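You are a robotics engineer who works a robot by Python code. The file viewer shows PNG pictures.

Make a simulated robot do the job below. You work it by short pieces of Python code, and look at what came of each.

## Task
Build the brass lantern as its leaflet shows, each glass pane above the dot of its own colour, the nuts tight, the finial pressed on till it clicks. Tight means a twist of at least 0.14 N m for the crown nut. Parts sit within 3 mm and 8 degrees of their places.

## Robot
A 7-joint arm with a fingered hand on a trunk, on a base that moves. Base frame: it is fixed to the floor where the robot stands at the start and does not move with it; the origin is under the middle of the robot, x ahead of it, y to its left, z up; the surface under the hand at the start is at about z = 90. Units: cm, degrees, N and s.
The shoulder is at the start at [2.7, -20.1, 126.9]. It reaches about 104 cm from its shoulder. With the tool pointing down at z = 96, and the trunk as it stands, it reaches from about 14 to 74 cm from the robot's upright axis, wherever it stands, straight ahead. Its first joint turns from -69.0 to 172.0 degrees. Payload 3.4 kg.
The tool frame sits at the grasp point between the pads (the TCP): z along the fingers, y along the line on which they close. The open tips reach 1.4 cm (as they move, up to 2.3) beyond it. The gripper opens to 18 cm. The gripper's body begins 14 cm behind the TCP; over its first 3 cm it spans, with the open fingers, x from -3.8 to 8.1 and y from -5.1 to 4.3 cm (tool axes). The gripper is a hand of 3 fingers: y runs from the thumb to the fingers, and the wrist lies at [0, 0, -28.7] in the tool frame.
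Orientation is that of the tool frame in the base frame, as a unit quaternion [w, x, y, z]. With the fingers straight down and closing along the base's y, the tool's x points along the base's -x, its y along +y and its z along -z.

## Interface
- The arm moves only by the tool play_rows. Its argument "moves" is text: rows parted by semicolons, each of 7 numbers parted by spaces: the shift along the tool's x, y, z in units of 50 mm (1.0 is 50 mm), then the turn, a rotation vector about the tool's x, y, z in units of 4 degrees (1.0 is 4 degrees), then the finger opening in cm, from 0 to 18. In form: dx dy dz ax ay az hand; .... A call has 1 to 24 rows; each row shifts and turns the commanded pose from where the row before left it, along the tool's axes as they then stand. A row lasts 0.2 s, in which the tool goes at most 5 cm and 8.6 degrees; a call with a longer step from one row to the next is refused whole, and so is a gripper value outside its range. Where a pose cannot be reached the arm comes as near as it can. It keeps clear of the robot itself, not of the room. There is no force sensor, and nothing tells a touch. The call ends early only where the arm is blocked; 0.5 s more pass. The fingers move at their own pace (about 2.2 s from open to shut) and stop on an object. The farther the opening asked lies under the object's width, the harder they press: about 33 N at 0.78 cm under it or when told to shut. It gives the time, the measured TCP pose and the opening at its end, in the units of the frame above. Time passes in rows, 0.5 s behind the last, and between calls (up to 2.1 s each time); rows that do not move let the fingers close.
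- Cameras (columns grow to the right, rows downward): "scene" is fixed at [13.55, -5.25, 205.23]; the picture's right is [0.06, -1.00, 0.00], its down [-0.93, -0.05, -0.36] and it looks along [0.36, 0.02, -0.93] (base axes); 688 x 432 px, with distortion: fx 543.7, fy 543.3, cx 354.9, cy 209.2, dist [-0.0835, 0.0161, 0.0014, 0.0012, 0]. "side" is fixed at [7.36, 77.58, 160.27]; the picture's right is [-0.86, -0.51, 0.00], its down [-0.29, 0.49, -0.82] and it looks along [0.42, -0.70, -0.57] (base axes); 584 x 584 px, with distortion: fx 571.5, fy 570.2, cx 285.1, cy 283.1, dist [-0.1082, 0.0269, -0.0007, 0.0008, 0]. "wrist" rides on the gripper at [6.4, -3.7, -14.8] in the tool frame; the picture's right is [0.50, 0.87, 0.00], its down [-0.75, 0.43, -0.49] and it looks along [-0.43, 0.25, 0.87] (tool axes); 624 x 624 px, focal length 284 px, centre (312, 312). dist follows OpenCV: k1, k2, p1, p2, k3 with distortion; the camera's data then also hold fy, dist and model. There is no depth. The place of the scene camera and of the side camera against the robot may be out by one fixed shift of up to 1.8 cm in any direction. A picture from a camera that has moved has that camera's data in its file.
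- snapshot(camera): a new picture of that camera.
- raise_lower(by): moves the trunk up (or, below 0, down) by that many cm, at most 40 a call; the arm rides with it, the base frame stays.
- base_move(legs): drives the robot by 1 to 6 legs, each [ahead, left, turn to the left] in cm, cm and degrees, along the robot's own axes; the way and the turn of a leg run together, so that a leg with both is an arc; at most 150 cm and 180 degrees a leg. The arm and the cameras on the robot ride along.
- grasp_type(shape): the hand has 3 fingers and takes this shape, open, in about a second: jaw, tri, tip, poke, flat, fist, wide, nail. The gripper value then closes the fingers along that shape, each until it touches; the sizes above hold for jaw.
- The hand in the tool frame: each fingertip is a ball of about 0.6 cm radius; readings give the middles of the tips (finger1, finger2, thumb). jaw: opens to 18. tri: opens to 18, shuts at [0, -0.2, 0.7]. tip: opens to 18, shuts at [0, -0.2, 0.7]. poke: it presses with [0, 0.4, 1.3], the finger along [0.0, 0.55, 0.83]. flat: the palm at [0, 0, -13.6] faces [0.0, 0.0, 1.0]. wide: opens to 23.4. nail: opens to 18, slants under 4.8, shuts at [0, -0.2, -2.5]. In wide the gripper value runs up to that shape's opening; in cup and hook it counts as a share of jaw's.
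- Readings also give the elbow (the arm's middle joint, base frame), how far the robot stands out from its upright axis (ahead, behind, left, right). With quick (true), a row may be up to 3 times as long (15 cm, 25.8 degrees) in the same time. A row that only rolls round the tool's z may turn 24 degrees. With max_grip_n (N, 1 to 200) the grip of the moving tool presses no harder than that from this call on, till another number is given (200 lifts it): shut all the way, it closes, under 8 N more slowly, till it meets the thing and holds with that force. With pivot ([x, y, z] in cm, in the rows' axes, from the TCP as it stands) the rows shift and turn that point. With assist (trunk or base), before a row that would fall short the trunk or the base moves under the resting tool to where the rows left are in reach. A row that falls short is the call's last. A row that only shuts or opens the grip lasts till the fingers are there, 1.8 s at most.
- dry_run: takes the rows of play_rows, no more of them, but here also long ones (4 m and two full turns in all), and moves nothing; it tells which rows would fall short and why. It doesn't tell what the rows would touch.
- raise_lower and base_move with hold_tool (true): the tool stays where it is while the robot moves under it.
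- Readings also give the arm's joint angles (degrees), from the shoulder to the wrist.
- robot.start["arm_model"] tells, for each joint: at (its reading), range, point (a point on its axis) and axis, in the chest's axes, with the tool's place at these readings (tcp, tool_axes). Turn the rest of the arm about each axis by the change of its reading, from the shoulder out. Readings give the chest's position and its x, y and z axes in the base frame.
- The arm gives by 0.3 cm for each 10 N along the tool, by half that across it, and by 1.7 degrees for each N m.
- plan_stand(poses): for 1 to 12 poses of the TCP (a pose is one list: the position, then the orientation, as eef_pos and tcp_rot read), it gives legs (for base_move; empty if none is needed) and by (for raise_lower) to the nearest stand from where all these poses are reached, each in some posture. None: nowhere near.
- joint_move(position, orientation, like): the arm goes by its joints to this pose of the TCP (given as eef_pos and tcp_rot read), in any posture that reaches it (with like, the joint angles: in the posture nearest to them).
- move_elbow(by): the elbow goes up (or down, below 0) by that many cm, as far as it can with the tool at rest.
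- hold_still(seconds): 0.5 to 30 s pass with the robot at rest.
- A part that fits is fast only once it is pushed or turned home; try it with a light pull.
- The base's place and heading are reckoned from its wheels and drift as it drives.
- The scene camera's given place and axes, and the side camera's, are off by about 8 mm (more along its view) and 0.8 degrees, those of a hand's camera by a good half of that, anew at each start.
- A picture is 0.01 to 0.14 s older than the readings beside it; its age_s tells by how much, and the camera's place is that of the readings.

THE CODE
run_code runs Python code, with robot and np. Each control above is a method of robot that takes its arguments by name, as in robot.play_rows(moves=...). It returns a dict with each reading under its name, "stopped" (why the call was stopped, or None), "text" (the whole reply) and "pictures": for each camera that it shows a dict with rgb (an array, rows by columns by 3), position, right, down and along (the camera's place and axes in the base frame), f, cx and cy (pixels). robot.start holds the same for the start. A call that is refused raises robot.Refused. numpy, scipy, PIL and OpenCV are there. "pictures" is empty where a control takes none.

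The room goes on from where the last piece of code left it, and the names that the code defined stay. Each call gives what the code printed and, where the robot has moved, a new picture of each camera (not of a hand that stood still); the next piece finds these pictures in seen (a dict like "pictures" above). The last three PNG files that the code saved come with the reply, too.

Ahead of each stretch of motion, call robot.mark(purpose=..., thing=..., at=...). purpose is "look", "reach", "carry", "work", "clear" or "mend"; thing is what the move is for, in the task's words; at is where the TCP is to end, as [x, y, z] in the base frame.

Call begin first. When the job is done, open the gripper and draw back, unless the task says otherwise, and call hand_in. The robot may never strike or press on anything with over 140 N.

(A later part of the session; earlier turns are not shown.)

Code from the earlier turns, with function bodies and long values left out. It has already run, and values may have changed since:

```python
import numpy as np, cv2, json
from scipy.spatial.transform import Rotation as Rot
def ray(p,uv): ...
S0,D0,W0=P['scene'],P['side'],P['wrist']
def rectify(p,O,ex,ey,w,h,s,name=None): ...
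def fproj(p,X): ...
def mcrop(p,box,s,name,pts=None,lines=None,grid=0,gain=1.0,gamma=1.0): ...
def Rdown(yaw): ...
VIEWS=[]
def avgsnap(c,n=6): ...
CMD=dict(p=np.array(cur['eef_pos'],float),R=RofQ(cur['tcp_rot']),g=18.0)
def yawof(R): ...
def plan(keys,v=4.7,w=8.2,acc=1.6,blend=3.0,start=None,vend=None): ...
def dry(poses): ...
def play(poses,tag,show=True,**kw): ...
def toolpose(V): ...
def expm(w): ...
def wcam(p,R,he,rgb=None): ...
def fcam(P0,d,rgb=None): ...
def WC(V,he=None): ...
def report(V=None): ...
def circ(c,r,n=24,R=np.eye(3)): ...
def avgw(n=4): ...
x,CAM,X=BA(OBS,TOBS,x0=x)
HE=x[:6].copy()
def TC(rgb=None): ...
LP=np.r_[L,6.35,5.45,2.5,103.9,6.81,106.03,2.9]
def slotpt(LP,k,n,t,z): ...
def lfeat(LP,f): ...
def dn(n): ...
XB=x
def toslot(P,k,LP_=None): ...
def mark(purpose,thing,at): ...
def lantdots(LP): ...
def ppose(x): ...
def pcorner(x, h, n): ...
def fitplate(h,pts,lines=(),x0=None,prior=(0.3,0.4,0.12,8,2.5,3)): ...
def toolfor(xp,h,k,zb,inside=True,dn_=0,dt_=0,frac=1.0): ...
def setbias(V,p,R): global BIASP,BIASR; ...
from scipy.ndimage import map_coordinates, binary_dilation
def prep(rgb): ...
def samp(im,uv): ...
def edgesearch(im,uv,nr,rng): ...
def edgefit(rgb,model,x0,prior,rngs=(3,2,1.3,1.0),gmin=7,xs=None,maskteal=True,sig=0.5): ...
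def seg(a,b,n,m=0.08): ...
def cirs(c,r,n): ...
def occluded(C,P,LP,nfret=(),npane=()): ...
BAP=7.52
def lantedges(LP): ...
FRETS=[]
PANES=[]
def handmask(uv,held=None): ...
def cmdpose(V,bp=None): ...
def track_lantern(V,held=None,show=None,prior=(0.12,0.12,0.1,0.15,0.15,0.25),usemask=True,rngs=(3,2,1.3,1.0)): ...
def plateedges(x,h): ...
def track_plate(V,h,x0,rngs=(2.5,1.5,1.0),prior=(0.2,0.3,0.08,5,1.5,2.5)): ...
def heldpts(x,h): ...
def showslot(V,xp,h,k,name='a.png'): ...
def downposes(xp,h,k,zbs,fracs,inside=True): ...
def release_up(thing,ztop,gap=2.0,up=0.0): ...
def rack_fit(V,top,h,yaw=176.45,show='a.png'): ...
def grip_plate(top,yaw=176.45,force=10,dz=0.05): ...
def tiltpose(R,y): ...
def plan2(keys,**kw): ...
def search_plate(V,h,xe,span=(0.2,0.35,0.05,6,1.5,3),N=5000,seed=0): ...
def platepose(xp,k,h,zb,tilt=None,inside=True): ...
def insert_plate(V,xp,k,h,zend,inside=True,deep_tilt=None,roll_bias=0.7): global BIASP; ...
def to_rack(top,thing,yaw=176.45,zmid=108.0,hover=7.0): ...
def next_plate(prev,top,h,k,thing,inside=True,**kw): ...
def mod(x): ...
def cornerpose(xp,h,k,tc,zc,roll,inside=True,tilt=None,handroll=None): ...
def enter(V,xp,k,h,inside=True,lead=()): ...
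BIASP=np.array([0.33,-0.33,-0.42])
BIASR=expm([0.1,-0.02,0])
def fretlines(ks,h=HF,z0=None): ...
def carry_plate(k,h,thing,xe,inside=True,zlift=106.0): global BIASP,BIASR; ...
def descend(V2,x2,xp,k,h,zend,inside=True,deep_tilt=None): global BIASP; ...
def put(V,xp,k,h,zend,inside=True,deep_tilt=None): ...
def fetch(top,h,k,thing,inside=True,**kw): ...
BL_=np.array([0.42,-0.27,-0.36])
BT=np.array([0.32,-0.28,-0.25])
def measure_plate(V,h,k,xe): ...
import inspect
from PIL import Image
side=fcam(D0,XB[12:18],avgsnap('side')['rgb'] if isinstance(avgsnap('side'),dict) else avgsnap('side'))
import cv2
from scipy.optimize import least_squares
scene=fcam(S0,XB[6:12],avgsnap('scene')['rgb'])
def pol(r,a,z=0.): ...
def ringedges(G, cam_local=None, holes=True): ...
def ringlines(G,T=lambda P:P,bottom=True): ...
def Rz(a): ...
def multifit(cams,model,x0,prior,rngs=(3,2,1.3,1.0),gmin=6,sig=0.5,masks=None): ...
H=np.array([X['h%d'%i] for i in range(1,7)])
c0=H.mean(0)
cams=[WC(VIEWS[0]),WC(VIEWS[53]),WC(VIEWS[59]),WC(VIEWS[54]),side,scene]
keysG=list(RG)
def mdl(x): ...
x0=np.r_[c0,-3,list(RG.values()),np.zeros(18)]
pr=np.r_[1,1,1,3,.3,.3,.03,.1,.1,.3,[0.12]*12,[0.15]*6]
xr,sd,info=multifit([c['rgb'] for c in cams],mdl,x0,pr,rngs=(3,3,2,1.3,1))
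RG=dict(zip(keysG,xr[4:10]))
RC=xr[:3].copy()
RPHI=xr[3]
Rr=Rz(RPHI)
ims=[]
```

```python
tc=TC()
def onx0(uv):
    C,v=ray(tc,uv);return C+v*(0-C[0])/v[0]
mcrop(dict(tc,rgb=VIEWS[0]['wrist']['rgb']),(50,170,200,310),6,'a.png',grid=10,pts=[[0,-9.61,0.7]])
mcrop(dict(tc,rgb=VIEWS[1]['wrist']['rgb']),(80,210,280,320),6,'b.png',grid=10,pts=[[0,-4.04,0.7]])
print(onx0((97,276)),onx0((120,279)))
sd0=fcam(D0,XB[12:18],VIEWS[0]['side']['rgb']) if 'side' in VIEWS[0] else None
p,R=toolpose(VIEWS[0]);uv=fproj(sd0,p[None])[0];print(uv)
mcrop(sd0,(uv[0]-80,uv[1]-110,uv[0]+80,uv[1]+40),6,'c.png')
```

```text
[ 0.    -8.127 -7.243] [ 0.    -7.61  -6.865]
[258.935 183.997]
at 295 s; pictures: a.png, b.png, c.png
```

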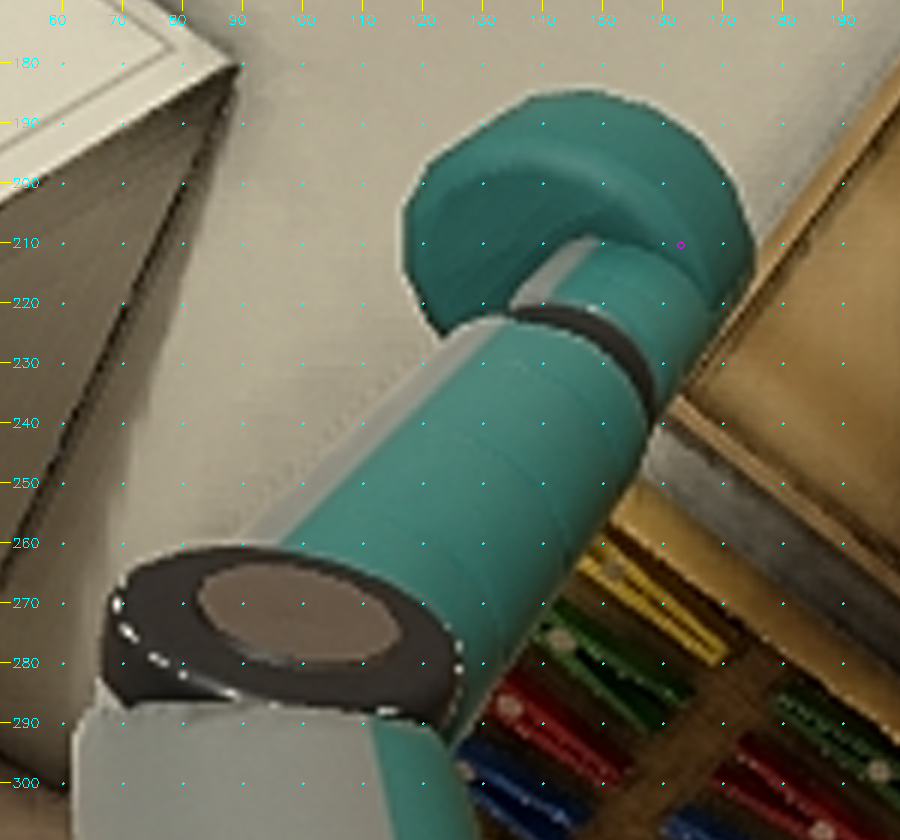

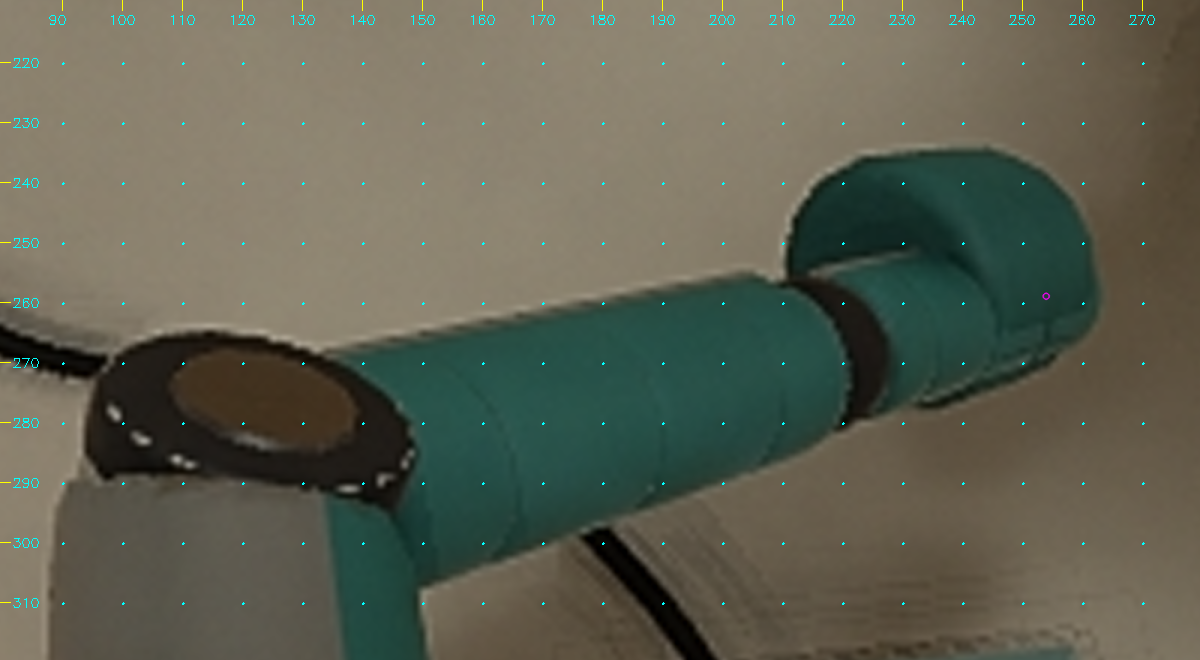

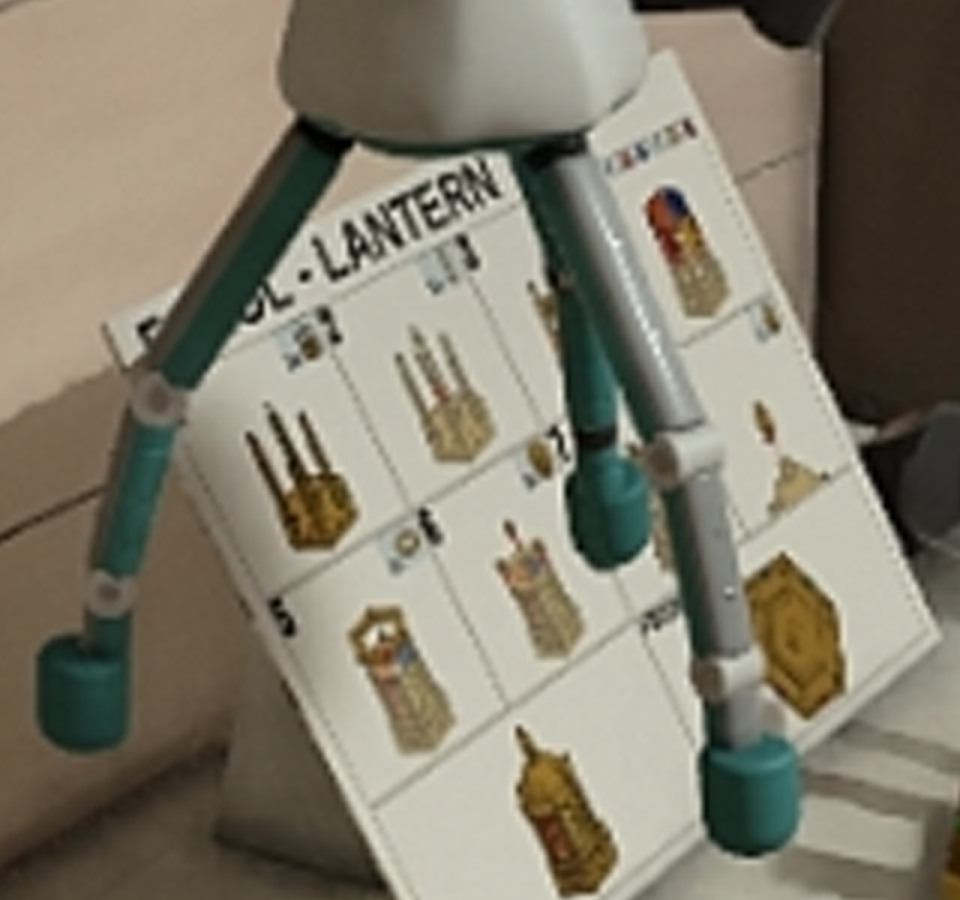

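```python
R0RING=np.array([[0,1,0],[1,0,0],[0,0,-1.]]).T
def ringT(x): 
    R=expm(x[3:])@R0RING;return lambda P:np.atleast_2d(P)@R.T+x[:3]
def track_ring(V,x0,prior=(.3,.3,.3,1,1,1.5),rngs=(4,3,2,1.3,1.0),show='a.png',box=(130,130,500,440),s=3):
    c=TC(V['wrist']['rgb']);R=expm(x0[3:])@R0RING
    A,B=ringedges(RG,R.T@(c['position']-x0[:3]))
    def model(x): T=ringT(x);return fproj(c,T(A)),fproj(c,T(B))
    x,inf=edgefit(c['rgb'],model,np.array(x0,float),np.array(prior),rngs=rngs)
    print('ring: n',inf['n'],'/',inf['of'],'med %.2f'%inf['med'],x.round(2),'+-',inf['sd'].round(2))
    if show: mcrop(c,box,s,show,lines=ringlines(RG,ringT(x),bottom=False))
    return x
PANES.append(0)
Va=release_up('green glass pane',110.5,up=0.1)
yawR=RPHI+240
gR=RC+[0,0,-0.45+0.68]
mark('reach','ring',gR)
P=CMD['p'];y0=CMD['yaw'];pre=gR+BT+[0,0,6.0]
d=pre[:2]-P[:2];Lt=np.linalg.norm(d);d/=Lt;fr=lambda s:y0+(yawR-y0)*s
ps=plan2([(np.r_[P[:2]+d*14,111.0],fr(14/Lt),None,7),(np.r_[pre[:2]-d*9,104.0],fr((Lt-9)/Lt),None,15.4),(pre+[0,0,1.5],yawR,None,15.4),(pre,yawR,None,15.4)],blend=2.5,v=4.4,w=8.3,acc=1.7)
r=dry(ps)
assert 'every row is in reach' in r['text']
V=play(ps,'pre ring');V['wrist']['rgb']=avgw();report(V)
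p,R=toolpose(V)
x0=np.r_[R.T@(RC-p),0,0,0]
xr1=track_ring(V,x0)
print('ring world',p+R@xr1[:3])
```

```text
clear green glass pane t 297.2 pos [59.73, -42.08, 110.18] err [-0.198  0.257  0.04 ] rot err [-0.   -0.07 -0.03] gap 2.04 j [73.6, 83.7, -62.4, 60.4, -98.5, 96.8, -34.6] chest [3.15, 18.01, 135.35]
14 rows; dry: every row is in reach
fingertips at the last pose, as now bent (base frame): [[64.5, 5.4, 97.6], [62.2, 6.9, 97.6], [64.7, 8.2, 97.6]]
pre ring t 300.7 pos [63.69, 6.92, 98.23] err [-0.21   0.357 -0.07 ] rot err [ 0.25  0.04 -0.33] gap 15.59 j [71.1, 47.0, -71.8, 82.9, -103.4, 92.2, -11.1] chest [3.29, 18.46, 134.86]
 cam-derived [63.69  6.85 98.37] cmd-meas [ 0.21 -0.28 -0.07] rot [-0.15 -0.16  0.4 ] yaw -123.78 eef-cam [-0.    0.07 -0.14] tips [[7.16, 4.22, 0.8], [-7.25, 4.23, 0.79], [0.0, -8.25, 0.78]]
ring: n 211 / 216 med 0.20 [-0.09  0.13  5.98 -0.08  0.01 -0.29] +- [0.01 0.01 0.02 0.2  0.2  0.08]
ring world [63.535  6.805 92.391]
at 301 s; pictures: scene, wrist, side, a.png
```

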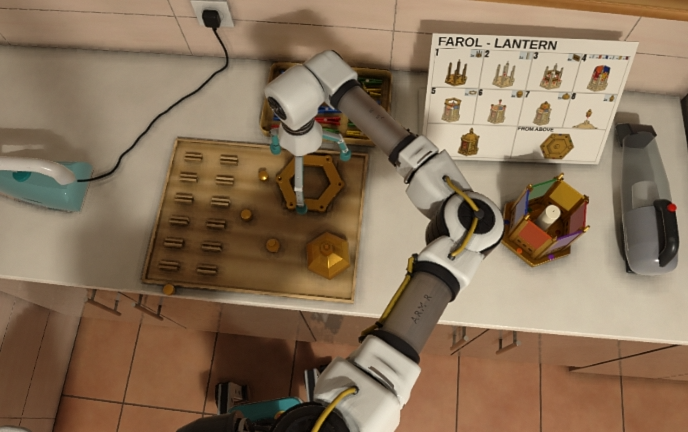

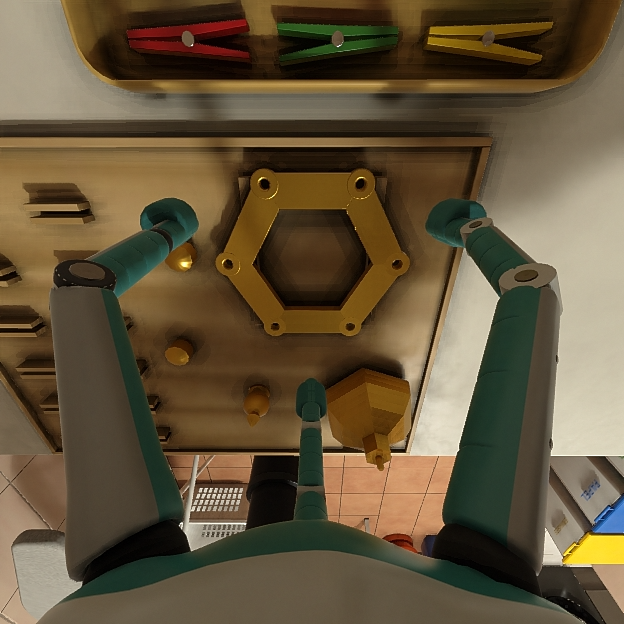

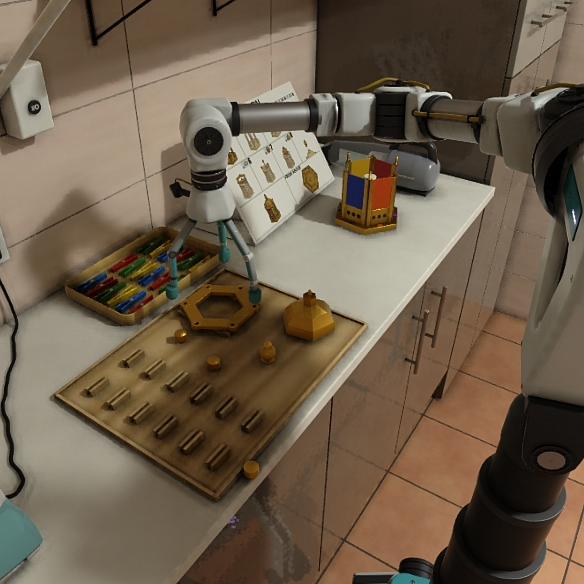

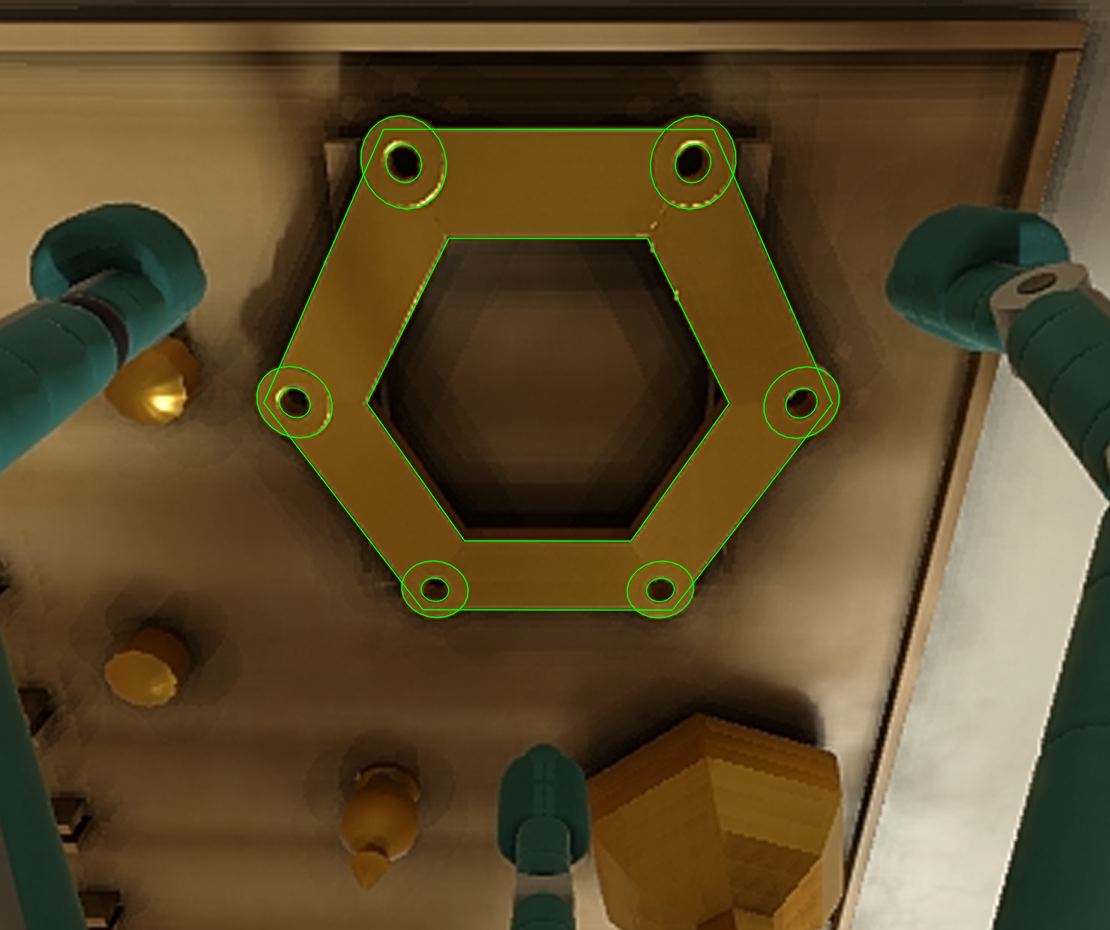

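```python
Vring0=V
p,R=toolpose(V)
tgt=CMD['p']+R@[xr1[0],xr1[1],0]+[0,0,-(xr1[2]-0.33)]
yy=CMD['yaw']-xr1[5]
ps=plan([(tgt+[0,0,2.5],yy,15.0),(tgt,yy,14.8,1.6)],blend=1.2)
V=play(ps,'at ring');V['wrist']['rgb']=avgw();report(V)
xr2=track_ring(V,np.r_[0,0,0.33,0,0,0],box=(150,140,480,400))
if abs(xr2[2]-0.33)<0.17 and np.abs(xr2[:2]).max()<0.3:
    V=play([(CMD['p'],CMD['R'],11.5)]*2,'grip ring',max_grip_n=15);V['wrist']['rgb']=avgw();report(V)
    xr3=track_ring(V,xr2,box=(150,140,480,400),show='b.png')
```

```text
at ring t 302.0 pos [63.58, 6.82, 92.65] err [-0.178  0.314  0.002] rot err [-0.33  0.1  -0.15] gap 14.86 j [67.0, 46.0, -73.4, 80.9, -106.1, 87.3, -12.1] chest [3.29, 18.45, 134.86]
 cam-derived [63.38  6.76 92.75] cmd-meas [ 0.38 -0.25 -0.11] rot [ 0.33 -0.13  0.17] yaw -123.27 eef-cam [ 0.2   0.06 -0.1 ] tips [[6.91, 4.01, 0.7], [-6.92, 3.99, 0.86], [-0.02, -8.1, 0.72]]
ring: n 213 / 216 med 0.20 [ 0.06 -0.04  0.35  0.38  0.01  0.17] +- [0.01 0.   0.01 0.12 0.12 0.05]
grip ring t 303.4 pos [63.58, 6.82, 92.65] err [-0.178  0.314  0.002] rot err [-0.3   0.21 -0.15] gap 12.58 j [67.0, 46.0, -73.4, 80.9, -106.1, 87.4, -12.1] chest [3.29, 18.45, 134.86]
 cam-derived [63.38  6.75 92.75] cmd-meas [ 0.38 -0.24 -0.1 ] rot [ 0.36 -0.17  0.19] yaw -123.28 eef-cam [ 0.2   0.07 -0.1 ] tips [[6.01, 3.56, 0.67], [-5.94, 3.52, 0.83], [-0.01, -6.9, 0.67]]
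ring: n 205 / 216 med 0.18 [-0.03  0.04  0.35  0.31  0.    0.23] +- [0.01 0.01 0.01 0.12 0.12 0.05]
at 303 s; pictures: scene, wrist, side, a.png, b.png
```

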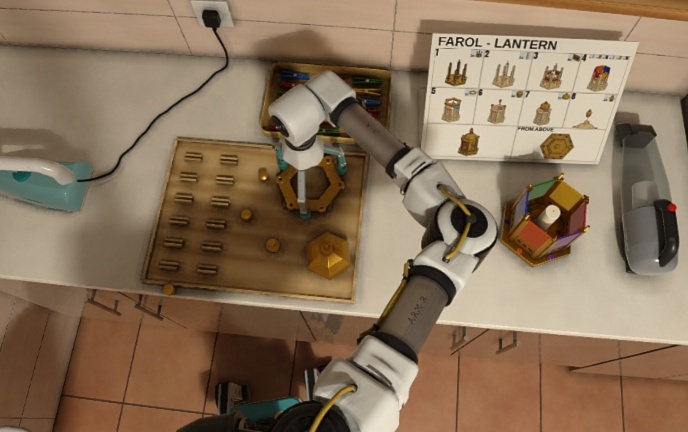

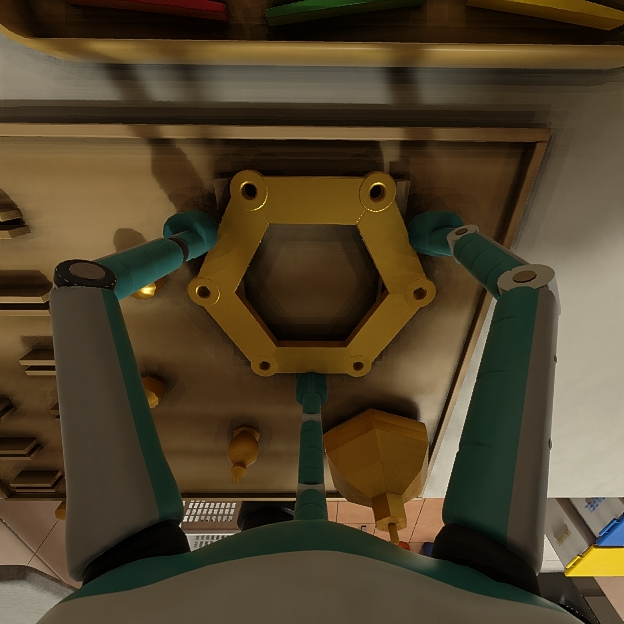

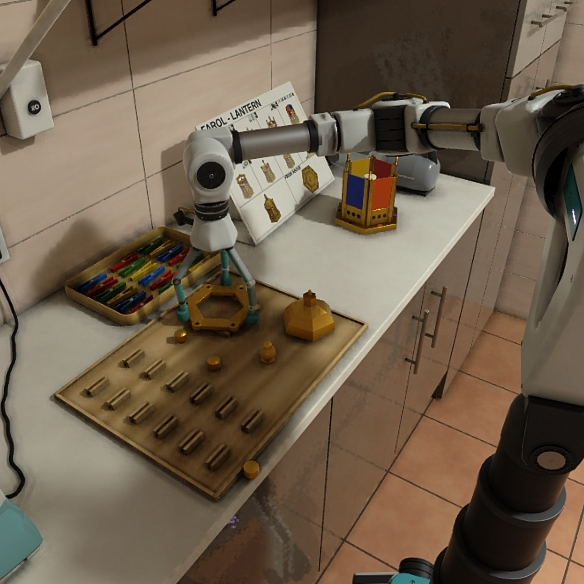

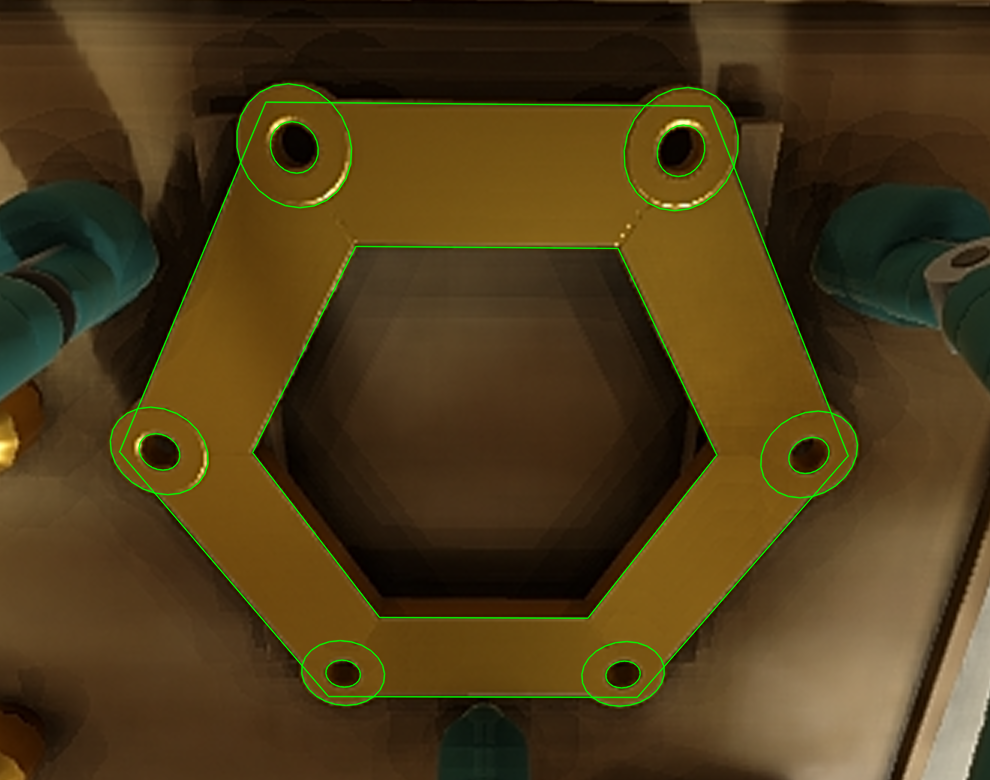

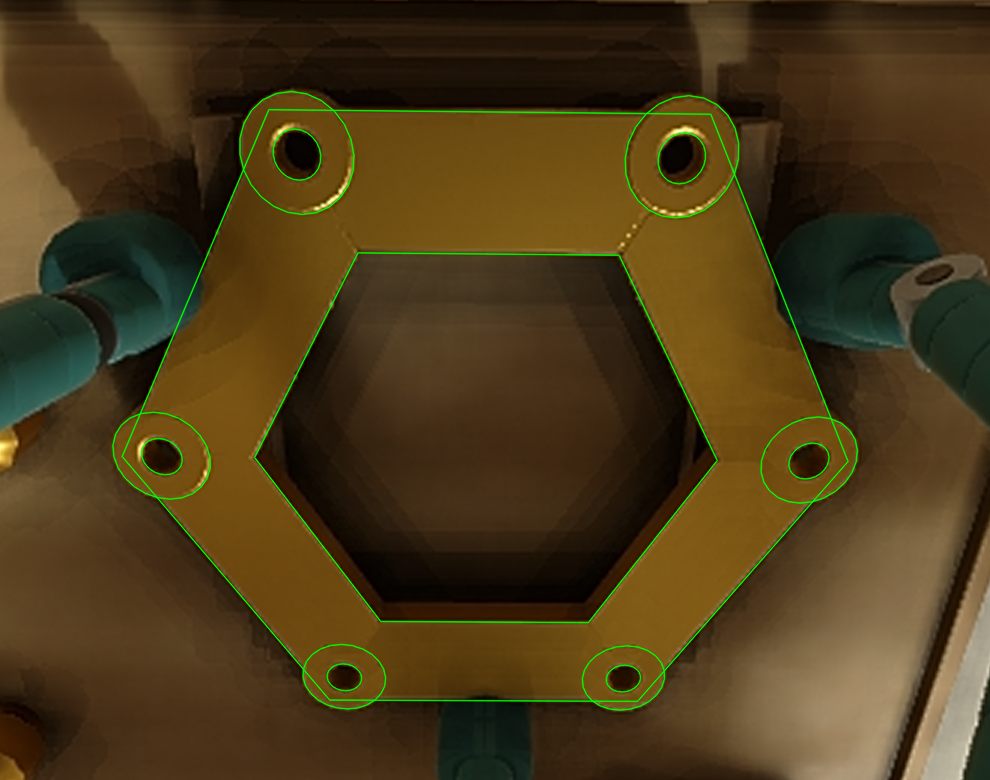

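```python
Vring1=V
yawL=LP[3]+180
mark('carry','ring',[LP[0],LP[1],LP[9]+0.8+0.35])
P=CMD['p'].copy()
ps=plan([(P+[0,0,2.5],CMD['R'],11.5,1.2)])
V=play(ps,'lift ring');V['wrist']['rgb']=avgw()
xr4=track_ring(V,xr3,box=(150,140,480,400),show=None)
assert abs(xr4[2]-xr3[2])<0.2 and np.abs(xr4[3:5]).max()<2
P=CMD['p'].copy();y0=CMD['yaw']
over=np.r_[LP[:2],108.3]+BL_-Rdown(yawL)@[xr4[0],xr4[1],0]
d=over[:2]-P[:2];Lt=np.linalg.norm(d);d/=Lt;fr=lambda s:y0+(yawL-y0)*s
ps=plan2([(P+[0,0,6],y0,None,11.5),(np.r_[P[:2]+d*20,109.5],fr(20/Lt),None,11.5),(np.r_[over[:2]-d*12,110.8],fr((Lt-12)/Lt),None,11.5),(over+[0,0,2.3],yawL,None,11.5,3.0),(over,yawL,None,11.5,1.5)],blend=2.0,v=4.0,w=8.0,acc=1.2)
r=dry(ps)
assert 'every row is in reach' in r['text']
V=play(ps,'ring over');V['wrist']['rgb']=avgw();report(V)
xr5=track_ring(V,xr4,box=(150,140,480,400))
```

```text
lift ring t 304.5 pos [63.56, 6.79, 95.11] err [-0.198  0.284 -0.038] rot err [-0.22  0.07 -0.15] gap 12.58 j [68.8, 46.6, -72.6, 82.2, -105.0, 89.7, -11.7] chest [3.31, 18.45, 134.86]
ring: n 209 / 216 med 0.21 [-0.02  0.06  0.38  0.58 -0.12  0.26] +- [0.01 0.01 0.01 0.12 0.12 0.05]
20 rows; dry: every row is in reach
fingertips at the last pose, as now bent (base frame): [[53.3, -50.8, 107.3], [49.3, -39.5, 107.2], [61.2, -41.6, 107.3]]
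ring over t 309.0 pos [54.63, -44.07, 108.0] err [-0.277  0.169  0.06 ] rot err [-0.13 -0.19  0.06] gap 12.63 j [66.5, 91.2, -63.1, 65.3, -91.3, 92.6, -34.3] chest [3.23, 18.04, 135.05]
 cam-derived [ 54.63 -44.09 108.01] cmd-meas [ 0.27 -0.15 -0.07] rot [ 0.01  0.24 -0.1 ] yaw -159.91 eef-cam [-0.    0.02 -0.01] tips [[6.01, 3.56, 0.67], [-5.94, 3.52, 0.83], [-0.01, -6.9, 0.67]]
ring: n 210 / 216 med 0.31 [-0.01  0.07  0.37  0.56  0.06  0.14] +- [0.01 0.01 0.01 0.14 0.14 0.05]
at 309 s; pictures: scene, wrist, side, a.png
```

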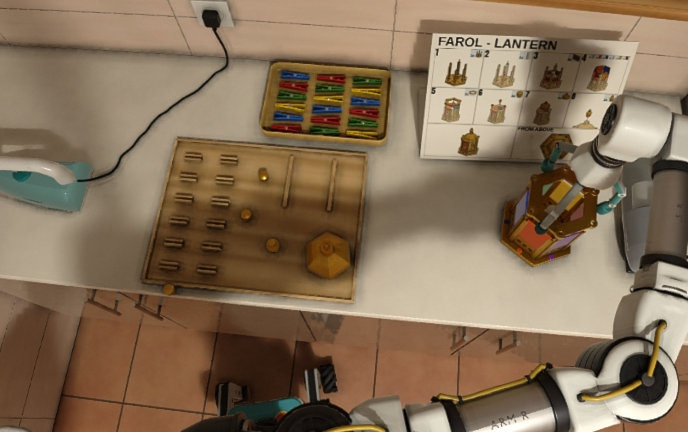

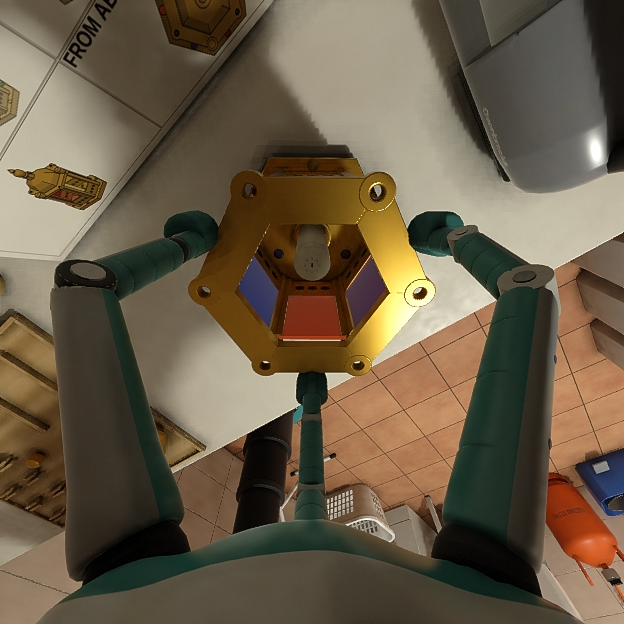

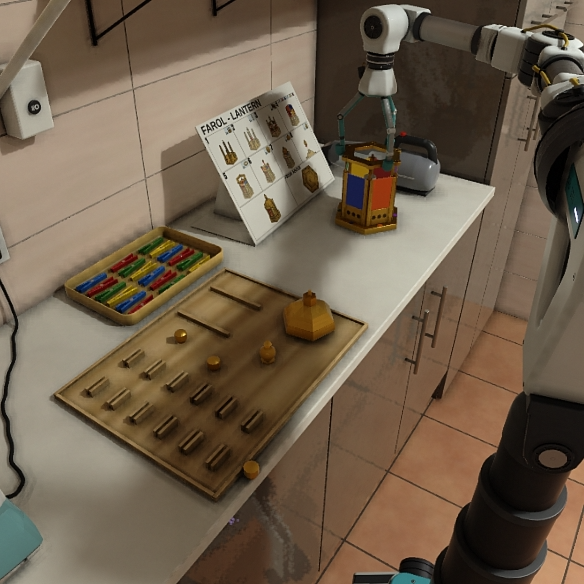

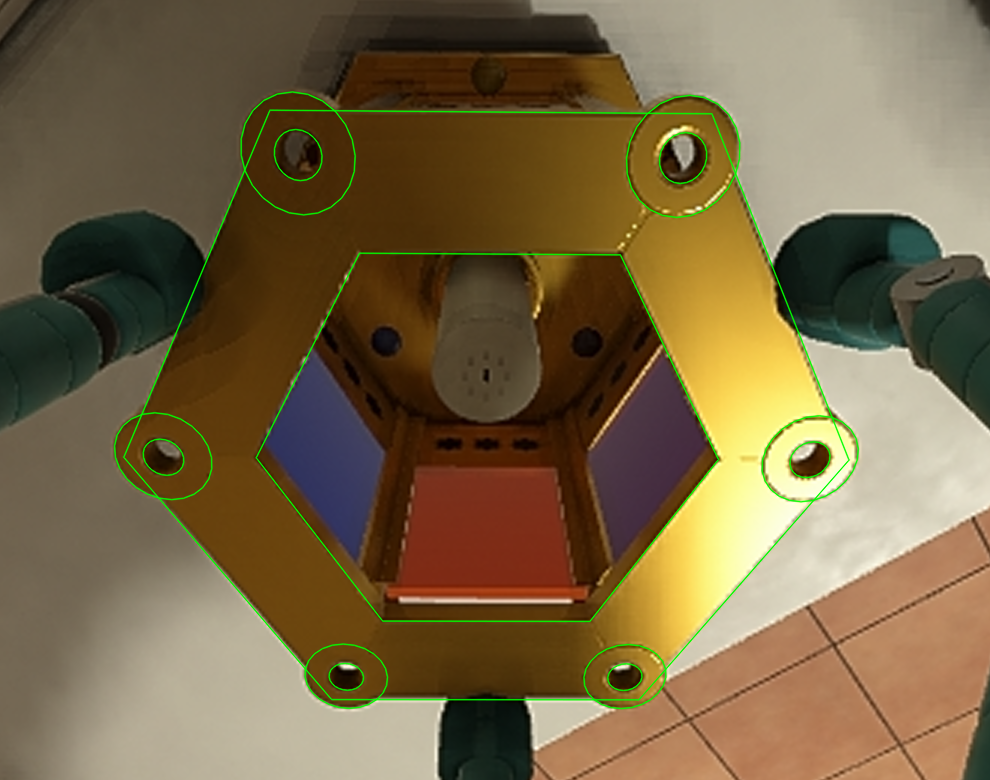

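```python
def ringmask(x,dil=2):
    c=TC();T=ringT(x);m=np.zeros((624,624),np.uint8)
    P=lambda L:np.round(fproj(c,T(np.array(L)))*16).astype(np.int32)
    for k in range(6):
        L=[pol(a/0.866,30+60*j,z) for a in (RG['ai'],RG['ao']) for j in (k,k+1) for z in (0,-0.8)]
        cv2.fillConvexPoly(m,cv2.convexHull(P(L)),1,shift=4)
        L=np.vstack([circ(pol(RG['rh'],30+60*k,z),1.02) for z in(0,-0.8)])
        cv2.fillConvexPoly(m,cv2.convexHull(P(L)),1,shift=4)
    m=cv2.dilate(m,np.ones((2*dil+1,2*dil+1),np.uint8))
    return lambda uv:m[np.clip(uv[:,1].round().astype(int),0,623),np.clip(uv[:,0].round().astype(int),0,623)]>0
def track_lantern2(V,mask,prior=(0.15,0.15,0.1,0.12,0.12,0.25),rngs=(3,2,1.3,1.0)):
    p0,R0=toolpose(V);p1,R1=cmdpose(V)
    if np.linalg.norm(p0-p1)<0.35: p0=(p0+p1)/2
    A,B=lantedges(LP);c=wcam(p0,R0,HE)
    keep_=~occluded(c['position'],A,LP,FRETS,PANES)
    for k in range(6):
        if toslot(c['position'],k)[0,0]>BAP-0.5 and toslot(c['position'],k)[0,0]<0: keep_[240+12*k:240+12*k+12]=False
    A,B=A[keep_],B[keep_];S=[(A,B)]
    for k in range(6):
        n,t,_=toslot(c['position'],k)[0]
        if n<4.5:
            for s in (-1,1):
                # flange edge that stands against the pane
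                nn=LP[7] if s*t<LP[8] else LP[7]
                S.append(seg(slotpt(LP,k,nn,s*LP[8],96.3),slotpt(LP,k,nn,s*LP[8],103.0),10))
    A=np.vstack([s[0] for s in S]);B=np.vstack([s[1] for s in S])
    k2=~mask(fproj(c,A));A,B=A[k2],B[k2]
    def model(x):
        c=wcam(p0+x[:3],expm(x[3:])@R0,HE);return fproj(c,A),fproj(c,B)
    x,inf=edgefit(V['wrist']['rgb'],model,np.zeros(6),np.array(prior),rngs=rngs)
    p,R=p0+x[:3],expm(x[3:])@R0;V['fit']=(p,R)
    print('lantern: n',inf['n'],'/',inf['of'],'med %.2f'%inf['med'],'dx',x.round(2),'sd',inf['sd'].round(2),'cmd-fit',(V['cmd']['p']-p).round(2),np.degrees(Rot.from_matrix(V['cmd']['R']@R.T).as_rotvec()).round(2))
    return p,R,A
p,R,A=track_lantern2(V,ringmask(xr5))
c=wcam(p,R,HE,V['wrist']['rgb'])
studs=[circ(lfeat(LP,('st',k))+[0,0,dz],r) for k in (0,2,4) for dz,r in ((0,0.2),(-0.15,0.3))]+[circ(slotpt(LP,k-0.5,LP[10],0,104.5),0.3) for k in (1,3,5)]
mcrop(c,(225,150,405,350),6,'a.png',pts=A,lines=studs,gamma=0.7)
def ringrel(x,p,R):
    T=ringT(x);out=[]
    for k in range(6):
        h=p+R@T(pol(RG['rh'],30+60*k,-0.8))[0]
        j=min(range(6),key=lambda j:np.linalg.norm(slotpt(LP,j-0.5,LP[10],0,0)[:2]-h[:2]))
        out.append((j,(h[:2]-slotpt(LP,j-0.5,LP[10],0,0)[:2]).round(2),round(h[2],2)))
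    for o in sorted(out,key=lambda o:o[0]): print(o)
ringrel(xr5,p,R)
side=fcam(D0,XB[12:18],avgsnap('side')['rgb']);mcrop(side,(330,130,410,200),14,'b.png')
```

```text
lantern: n 114 / 116 med 0.21 dx [-0.1   0.05 -0.08 -0.    0.04  0.  ] sd [0.03 0.03 0.05 0.09 0.1  0.09] cmd-fit [ 0.37 -0.2   0.01] [ 0.01  0.19 -0.11]
(0, array([ 0.06, -0.08]), np.float64(106.84))
(1, array([ 0.06, -0.07]), np.float64(106.83))
(2, array([ 0.06, -0.07]), np.float64(106.74))
(3, array([ 0.05, -0.07]), np.float64(106.67))
(4, array([ 0.05, -0.08]), np.float64(106.69))
(5, array([ 0.06, -0.09]), np.float64(106.78))
side diff 0.8219266044285982
at 309 s; pictures: a.png, b.png
```

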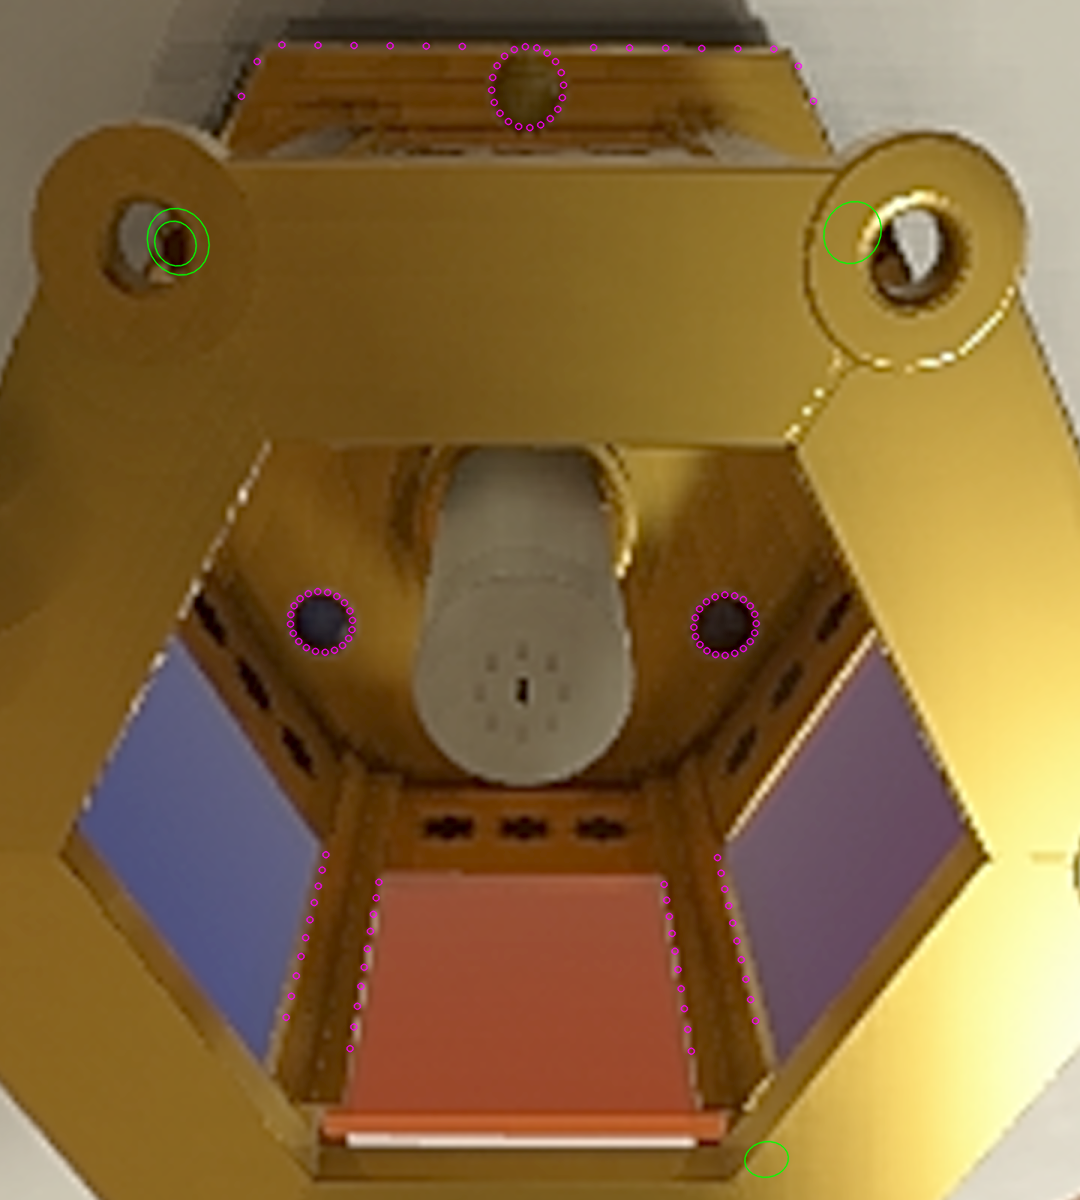

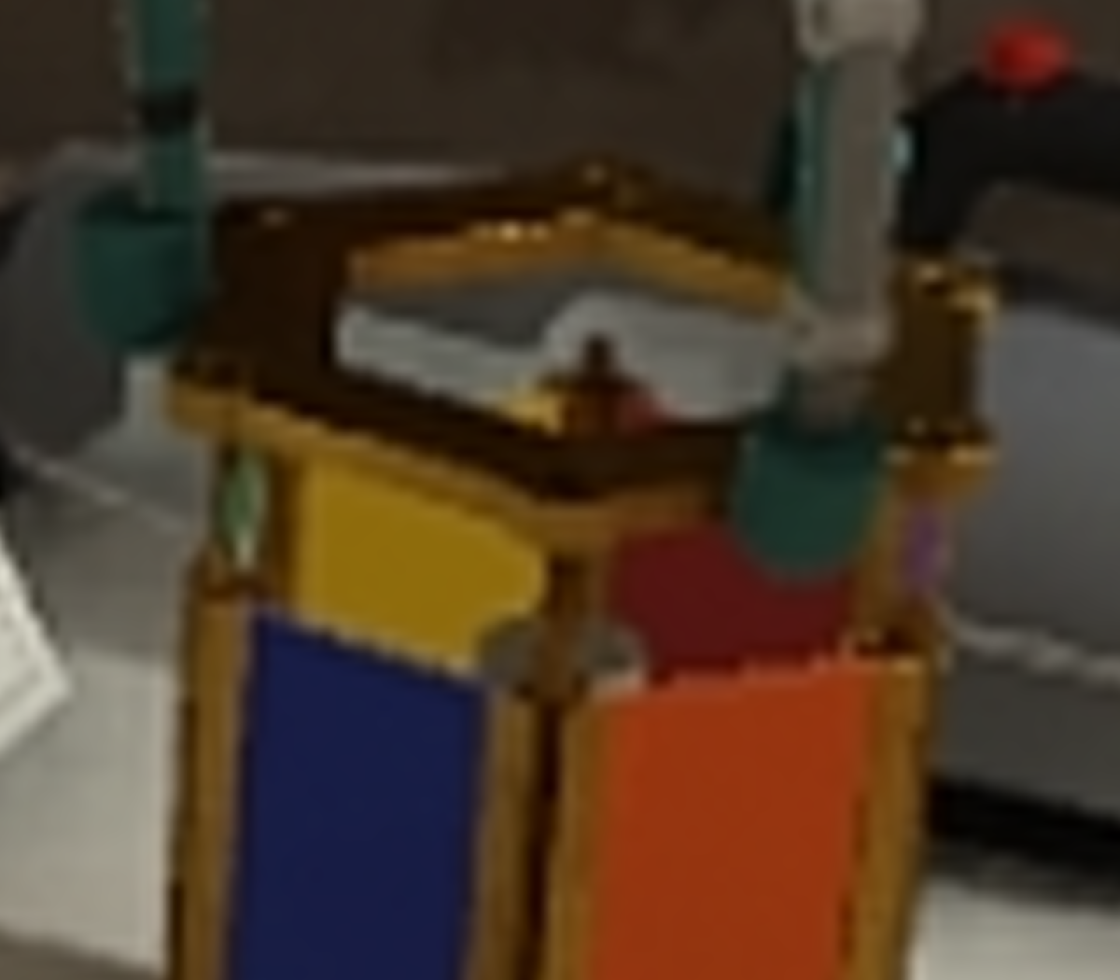

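```python
setbias(V,p,R)
xR=(xr4+xr5)/2
def ringpose(zb,x=None,off=(0,0)):
    x=xR if x is None else x
    Rr=Rz(LP[3]+180);R=Rr@(expm(x[3:])@R0RING).T
    p=np.r_[LP[:2]+off,zb+0.8]-R@x[:3]
    return p+BIASP,BIASR@R
print(yawof(ringpose(106)[1]),CMD['yaw'],ringpose(106.75)[0]-CMD['p'])
ps=[ringpose(z)+(11.5,) for z in (106.65,106.5,106.35,106.1,105.8,105.5,105.3)]
V=play(ps,'ring on studs');V['wrist']['rgb']=avgw();report(V)
xr6=track_ring(V,xr5,box=(150,140,480,400),show=None)
p,R,A=track_lantern2(V,ringmask(xr6));ringrel(xr6,p,R)
c=wcam(p,R,HE,V['wrist']['rgb'])
mcrop(c,(180,150,450,390),4,'a.png',gamma=0.7)
```

```text
-159.92406936194124 199.98426048220614 [-0.044  0.075 -0.007]
ring on studs t 310.8 pos [54.58, -43.94, 106.51] err [-0.283  0.224  0.027] rot err [ 0.07  0.08 -0.03] gap 12.64 j [65.3, 90.6, -63.9, 64.8, -90.9, 91.7, -34.2] chest [3.24, 18.03, 135.05]
 cam-derived [ 54.56 -43.86 106.64] cmd-meas [ 0.3  -0.3  -0.16] rot [-0.14 -0.12  0.06] yaw -159.98 eef-cam [ 0.02 -0.08 -0.13] tips [[5.99, 3.51, 0.71], [-5.94, 3.52, 0.83], [-0.01, -6.9, 0.67]]
ring: n 207 / 216 med 0.35 [-0.01  0.06  0.36  0.53  0.16  0.08] +- [0.01 0.01 0.01 0.14 0.13 0.05]
lantern: n 115 / 118 med 0.22 dx [-0.02  0.   -0.25  0.02  0.02  0.07] sd [0.02 0.02 0.04 0.09 0.1  0.09] cmd-fit [ 0.38 -0.29 -0.01] [-0.16 -0.14 -0.01]
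(0, array([0.01, 0.08]), np.float64(105.3))
(1, array([0.  , 0.09]), np.float64(105.31))
(2, array([-0.01,  0.09]), np.float64(105.35))
(3, array([-0.01,  0.08]), np.float64(105.37))
(4, array([-0.  ,  0.07]), np.float64(105.36))
(5, array([0.01, 0.07]), np.float64(105.33))
at 311 s; pictures: scene, wrist, side, a.png
```

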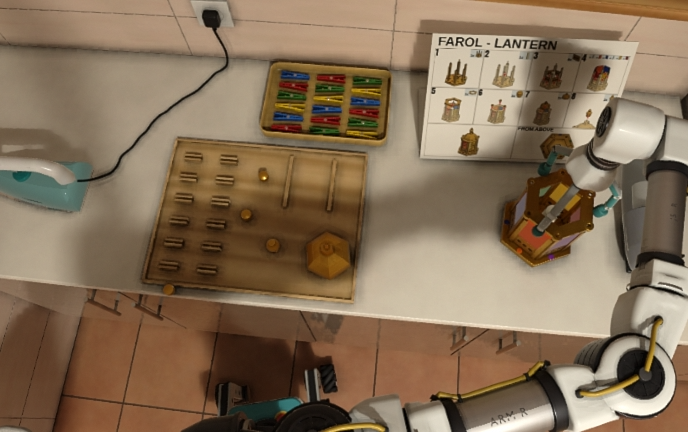

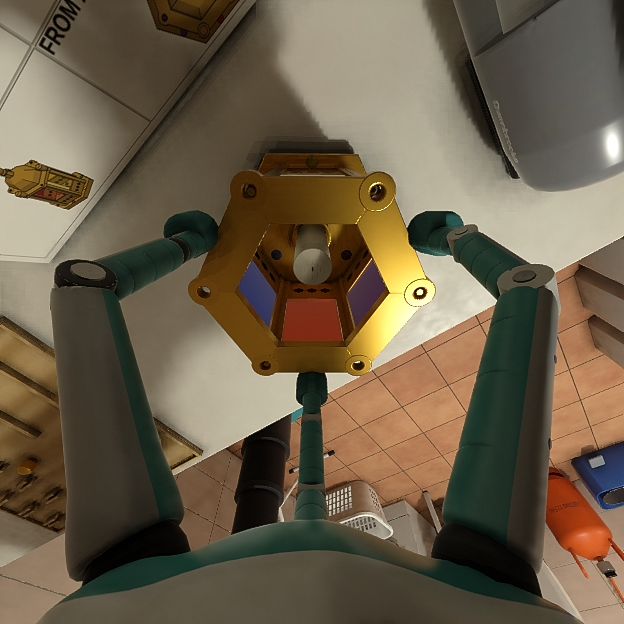

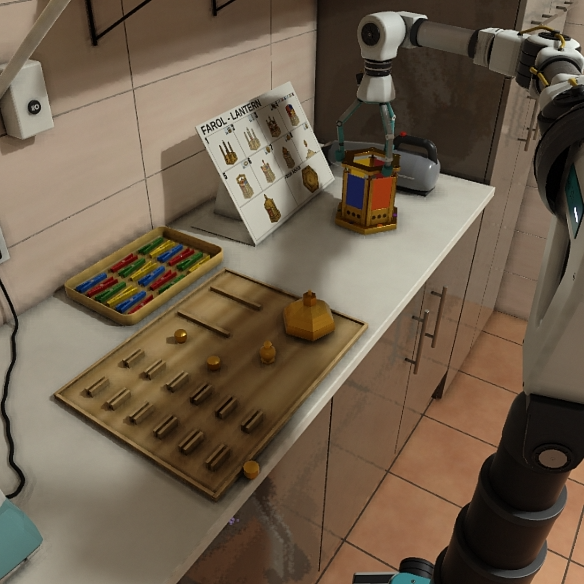

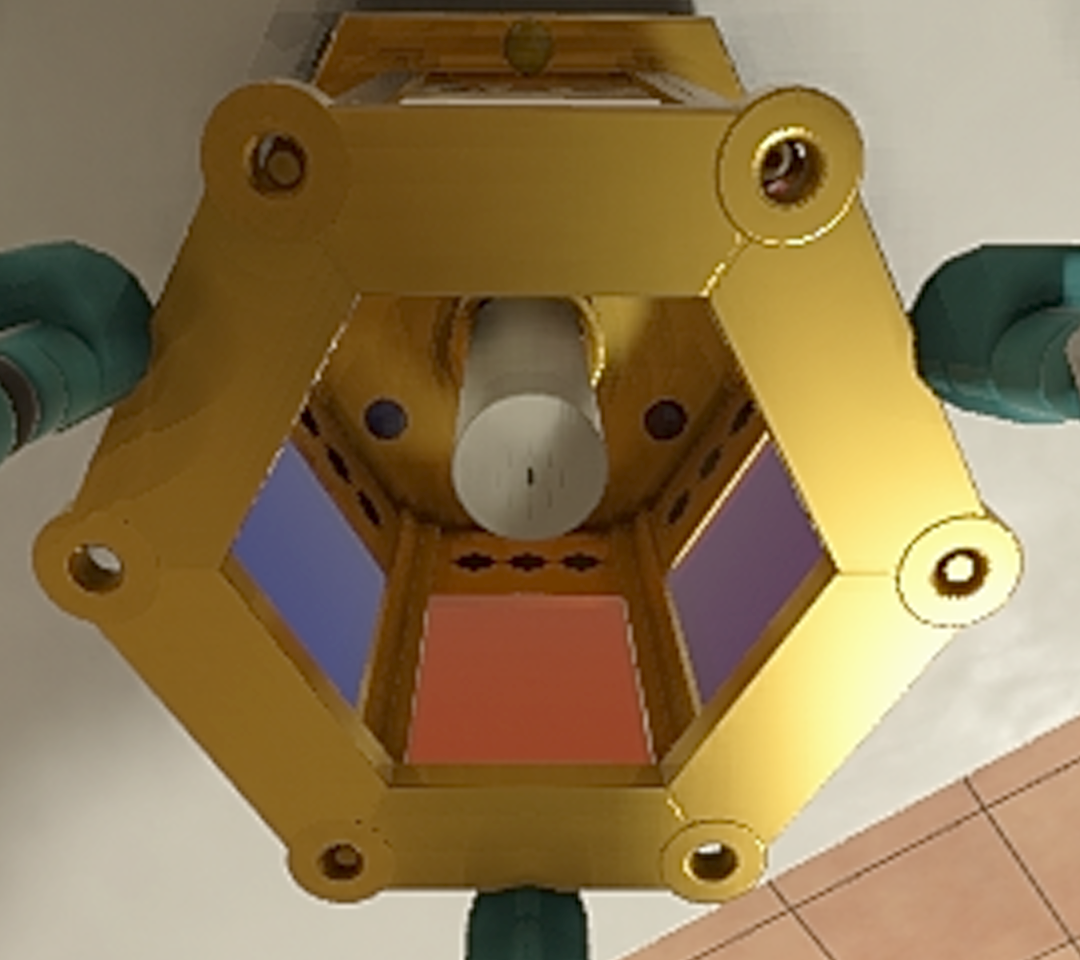

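```python
ps=[ringpose(z,off=np.array([0,-0.05]))+(11.5,) for z in (105.1,104.85,104.6,104.35,104.15,104.0,103.88)]
V=play(ps,'ring down');V['wrist']['rgb']=avgw();report(V)
xr7=track_ring(V,xr6,box=(150,140,480,400),show=None)
p,R,A=track_lantern2(V,ringmask(xr7));ringrel(xr7,p,R)
c=wcam(p,R,HE,V['wrist']['rgb'])
mcrop(c,(180,150,450,390),4,'a.png',gamma=0.7)
side=fcam(D0,XB[12:18],avgsnap('side')['rgb']);mcrop(side,(330,135,410,205),14,'b.png',gamma=0.7)
```

```text
ring down t 312.6 pos [54.62, -43.97, 105.14] err [-0.243  0.244  0.077] rot err [ 0.16  0.01 -0.03] gap 12.64 j [63.9, 90.6, -64.9, 64.7, -89.8, 89.4, -34.2] chest [3.22, 18.04, 135.05]
 cam-derived [ 54.55 -43.95 105.07] cmd-meas [ 0.31 -0.26 -0.01] rot [-0.15 -0.02 -0.01] yaw -159.92 eef-cam [ 0.07 -0.02  0.07] tips [[5.99, 3.51, 0.71], [-5.94, 3.52, 0.83], [-0.01, -6.9, 0.67]]
ring: n 206 / 216 med 0.29 [-0.01  0.07  0.36  0.7   0.05  0.08] +- [0.01 0.01 0.01 0.13 0.14 0.05]
lantern: n 106 / 107 med 0.24 dx [-0.08  0.07 -0.09 -0.02  0.07 -0.02] sd [0.02 0.02 0.04 0.1  0.1  0.1 ] cmd-fit [ 0.39 -0.33  0.09] [-0.13 -0.1   0.02]
(0, array([-0.01,  0.07]), np.float64(103.8))
(1, array([-0.02,  0.08]), np.float64(103.82))
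(2, array([-0.03,  0.08]), np.float64(103.84))
(3, array([-0.03,  0.08]), np.float64(103.84))
(4, array([-0.03,  0.07]), np.float64(103.82))
(5, array([-0.02,  0.07]), np.float64(103.8))
side diff 0.8238314724463627
at 313 s; pictures: scene, wrist, side, a.png, b.png
```

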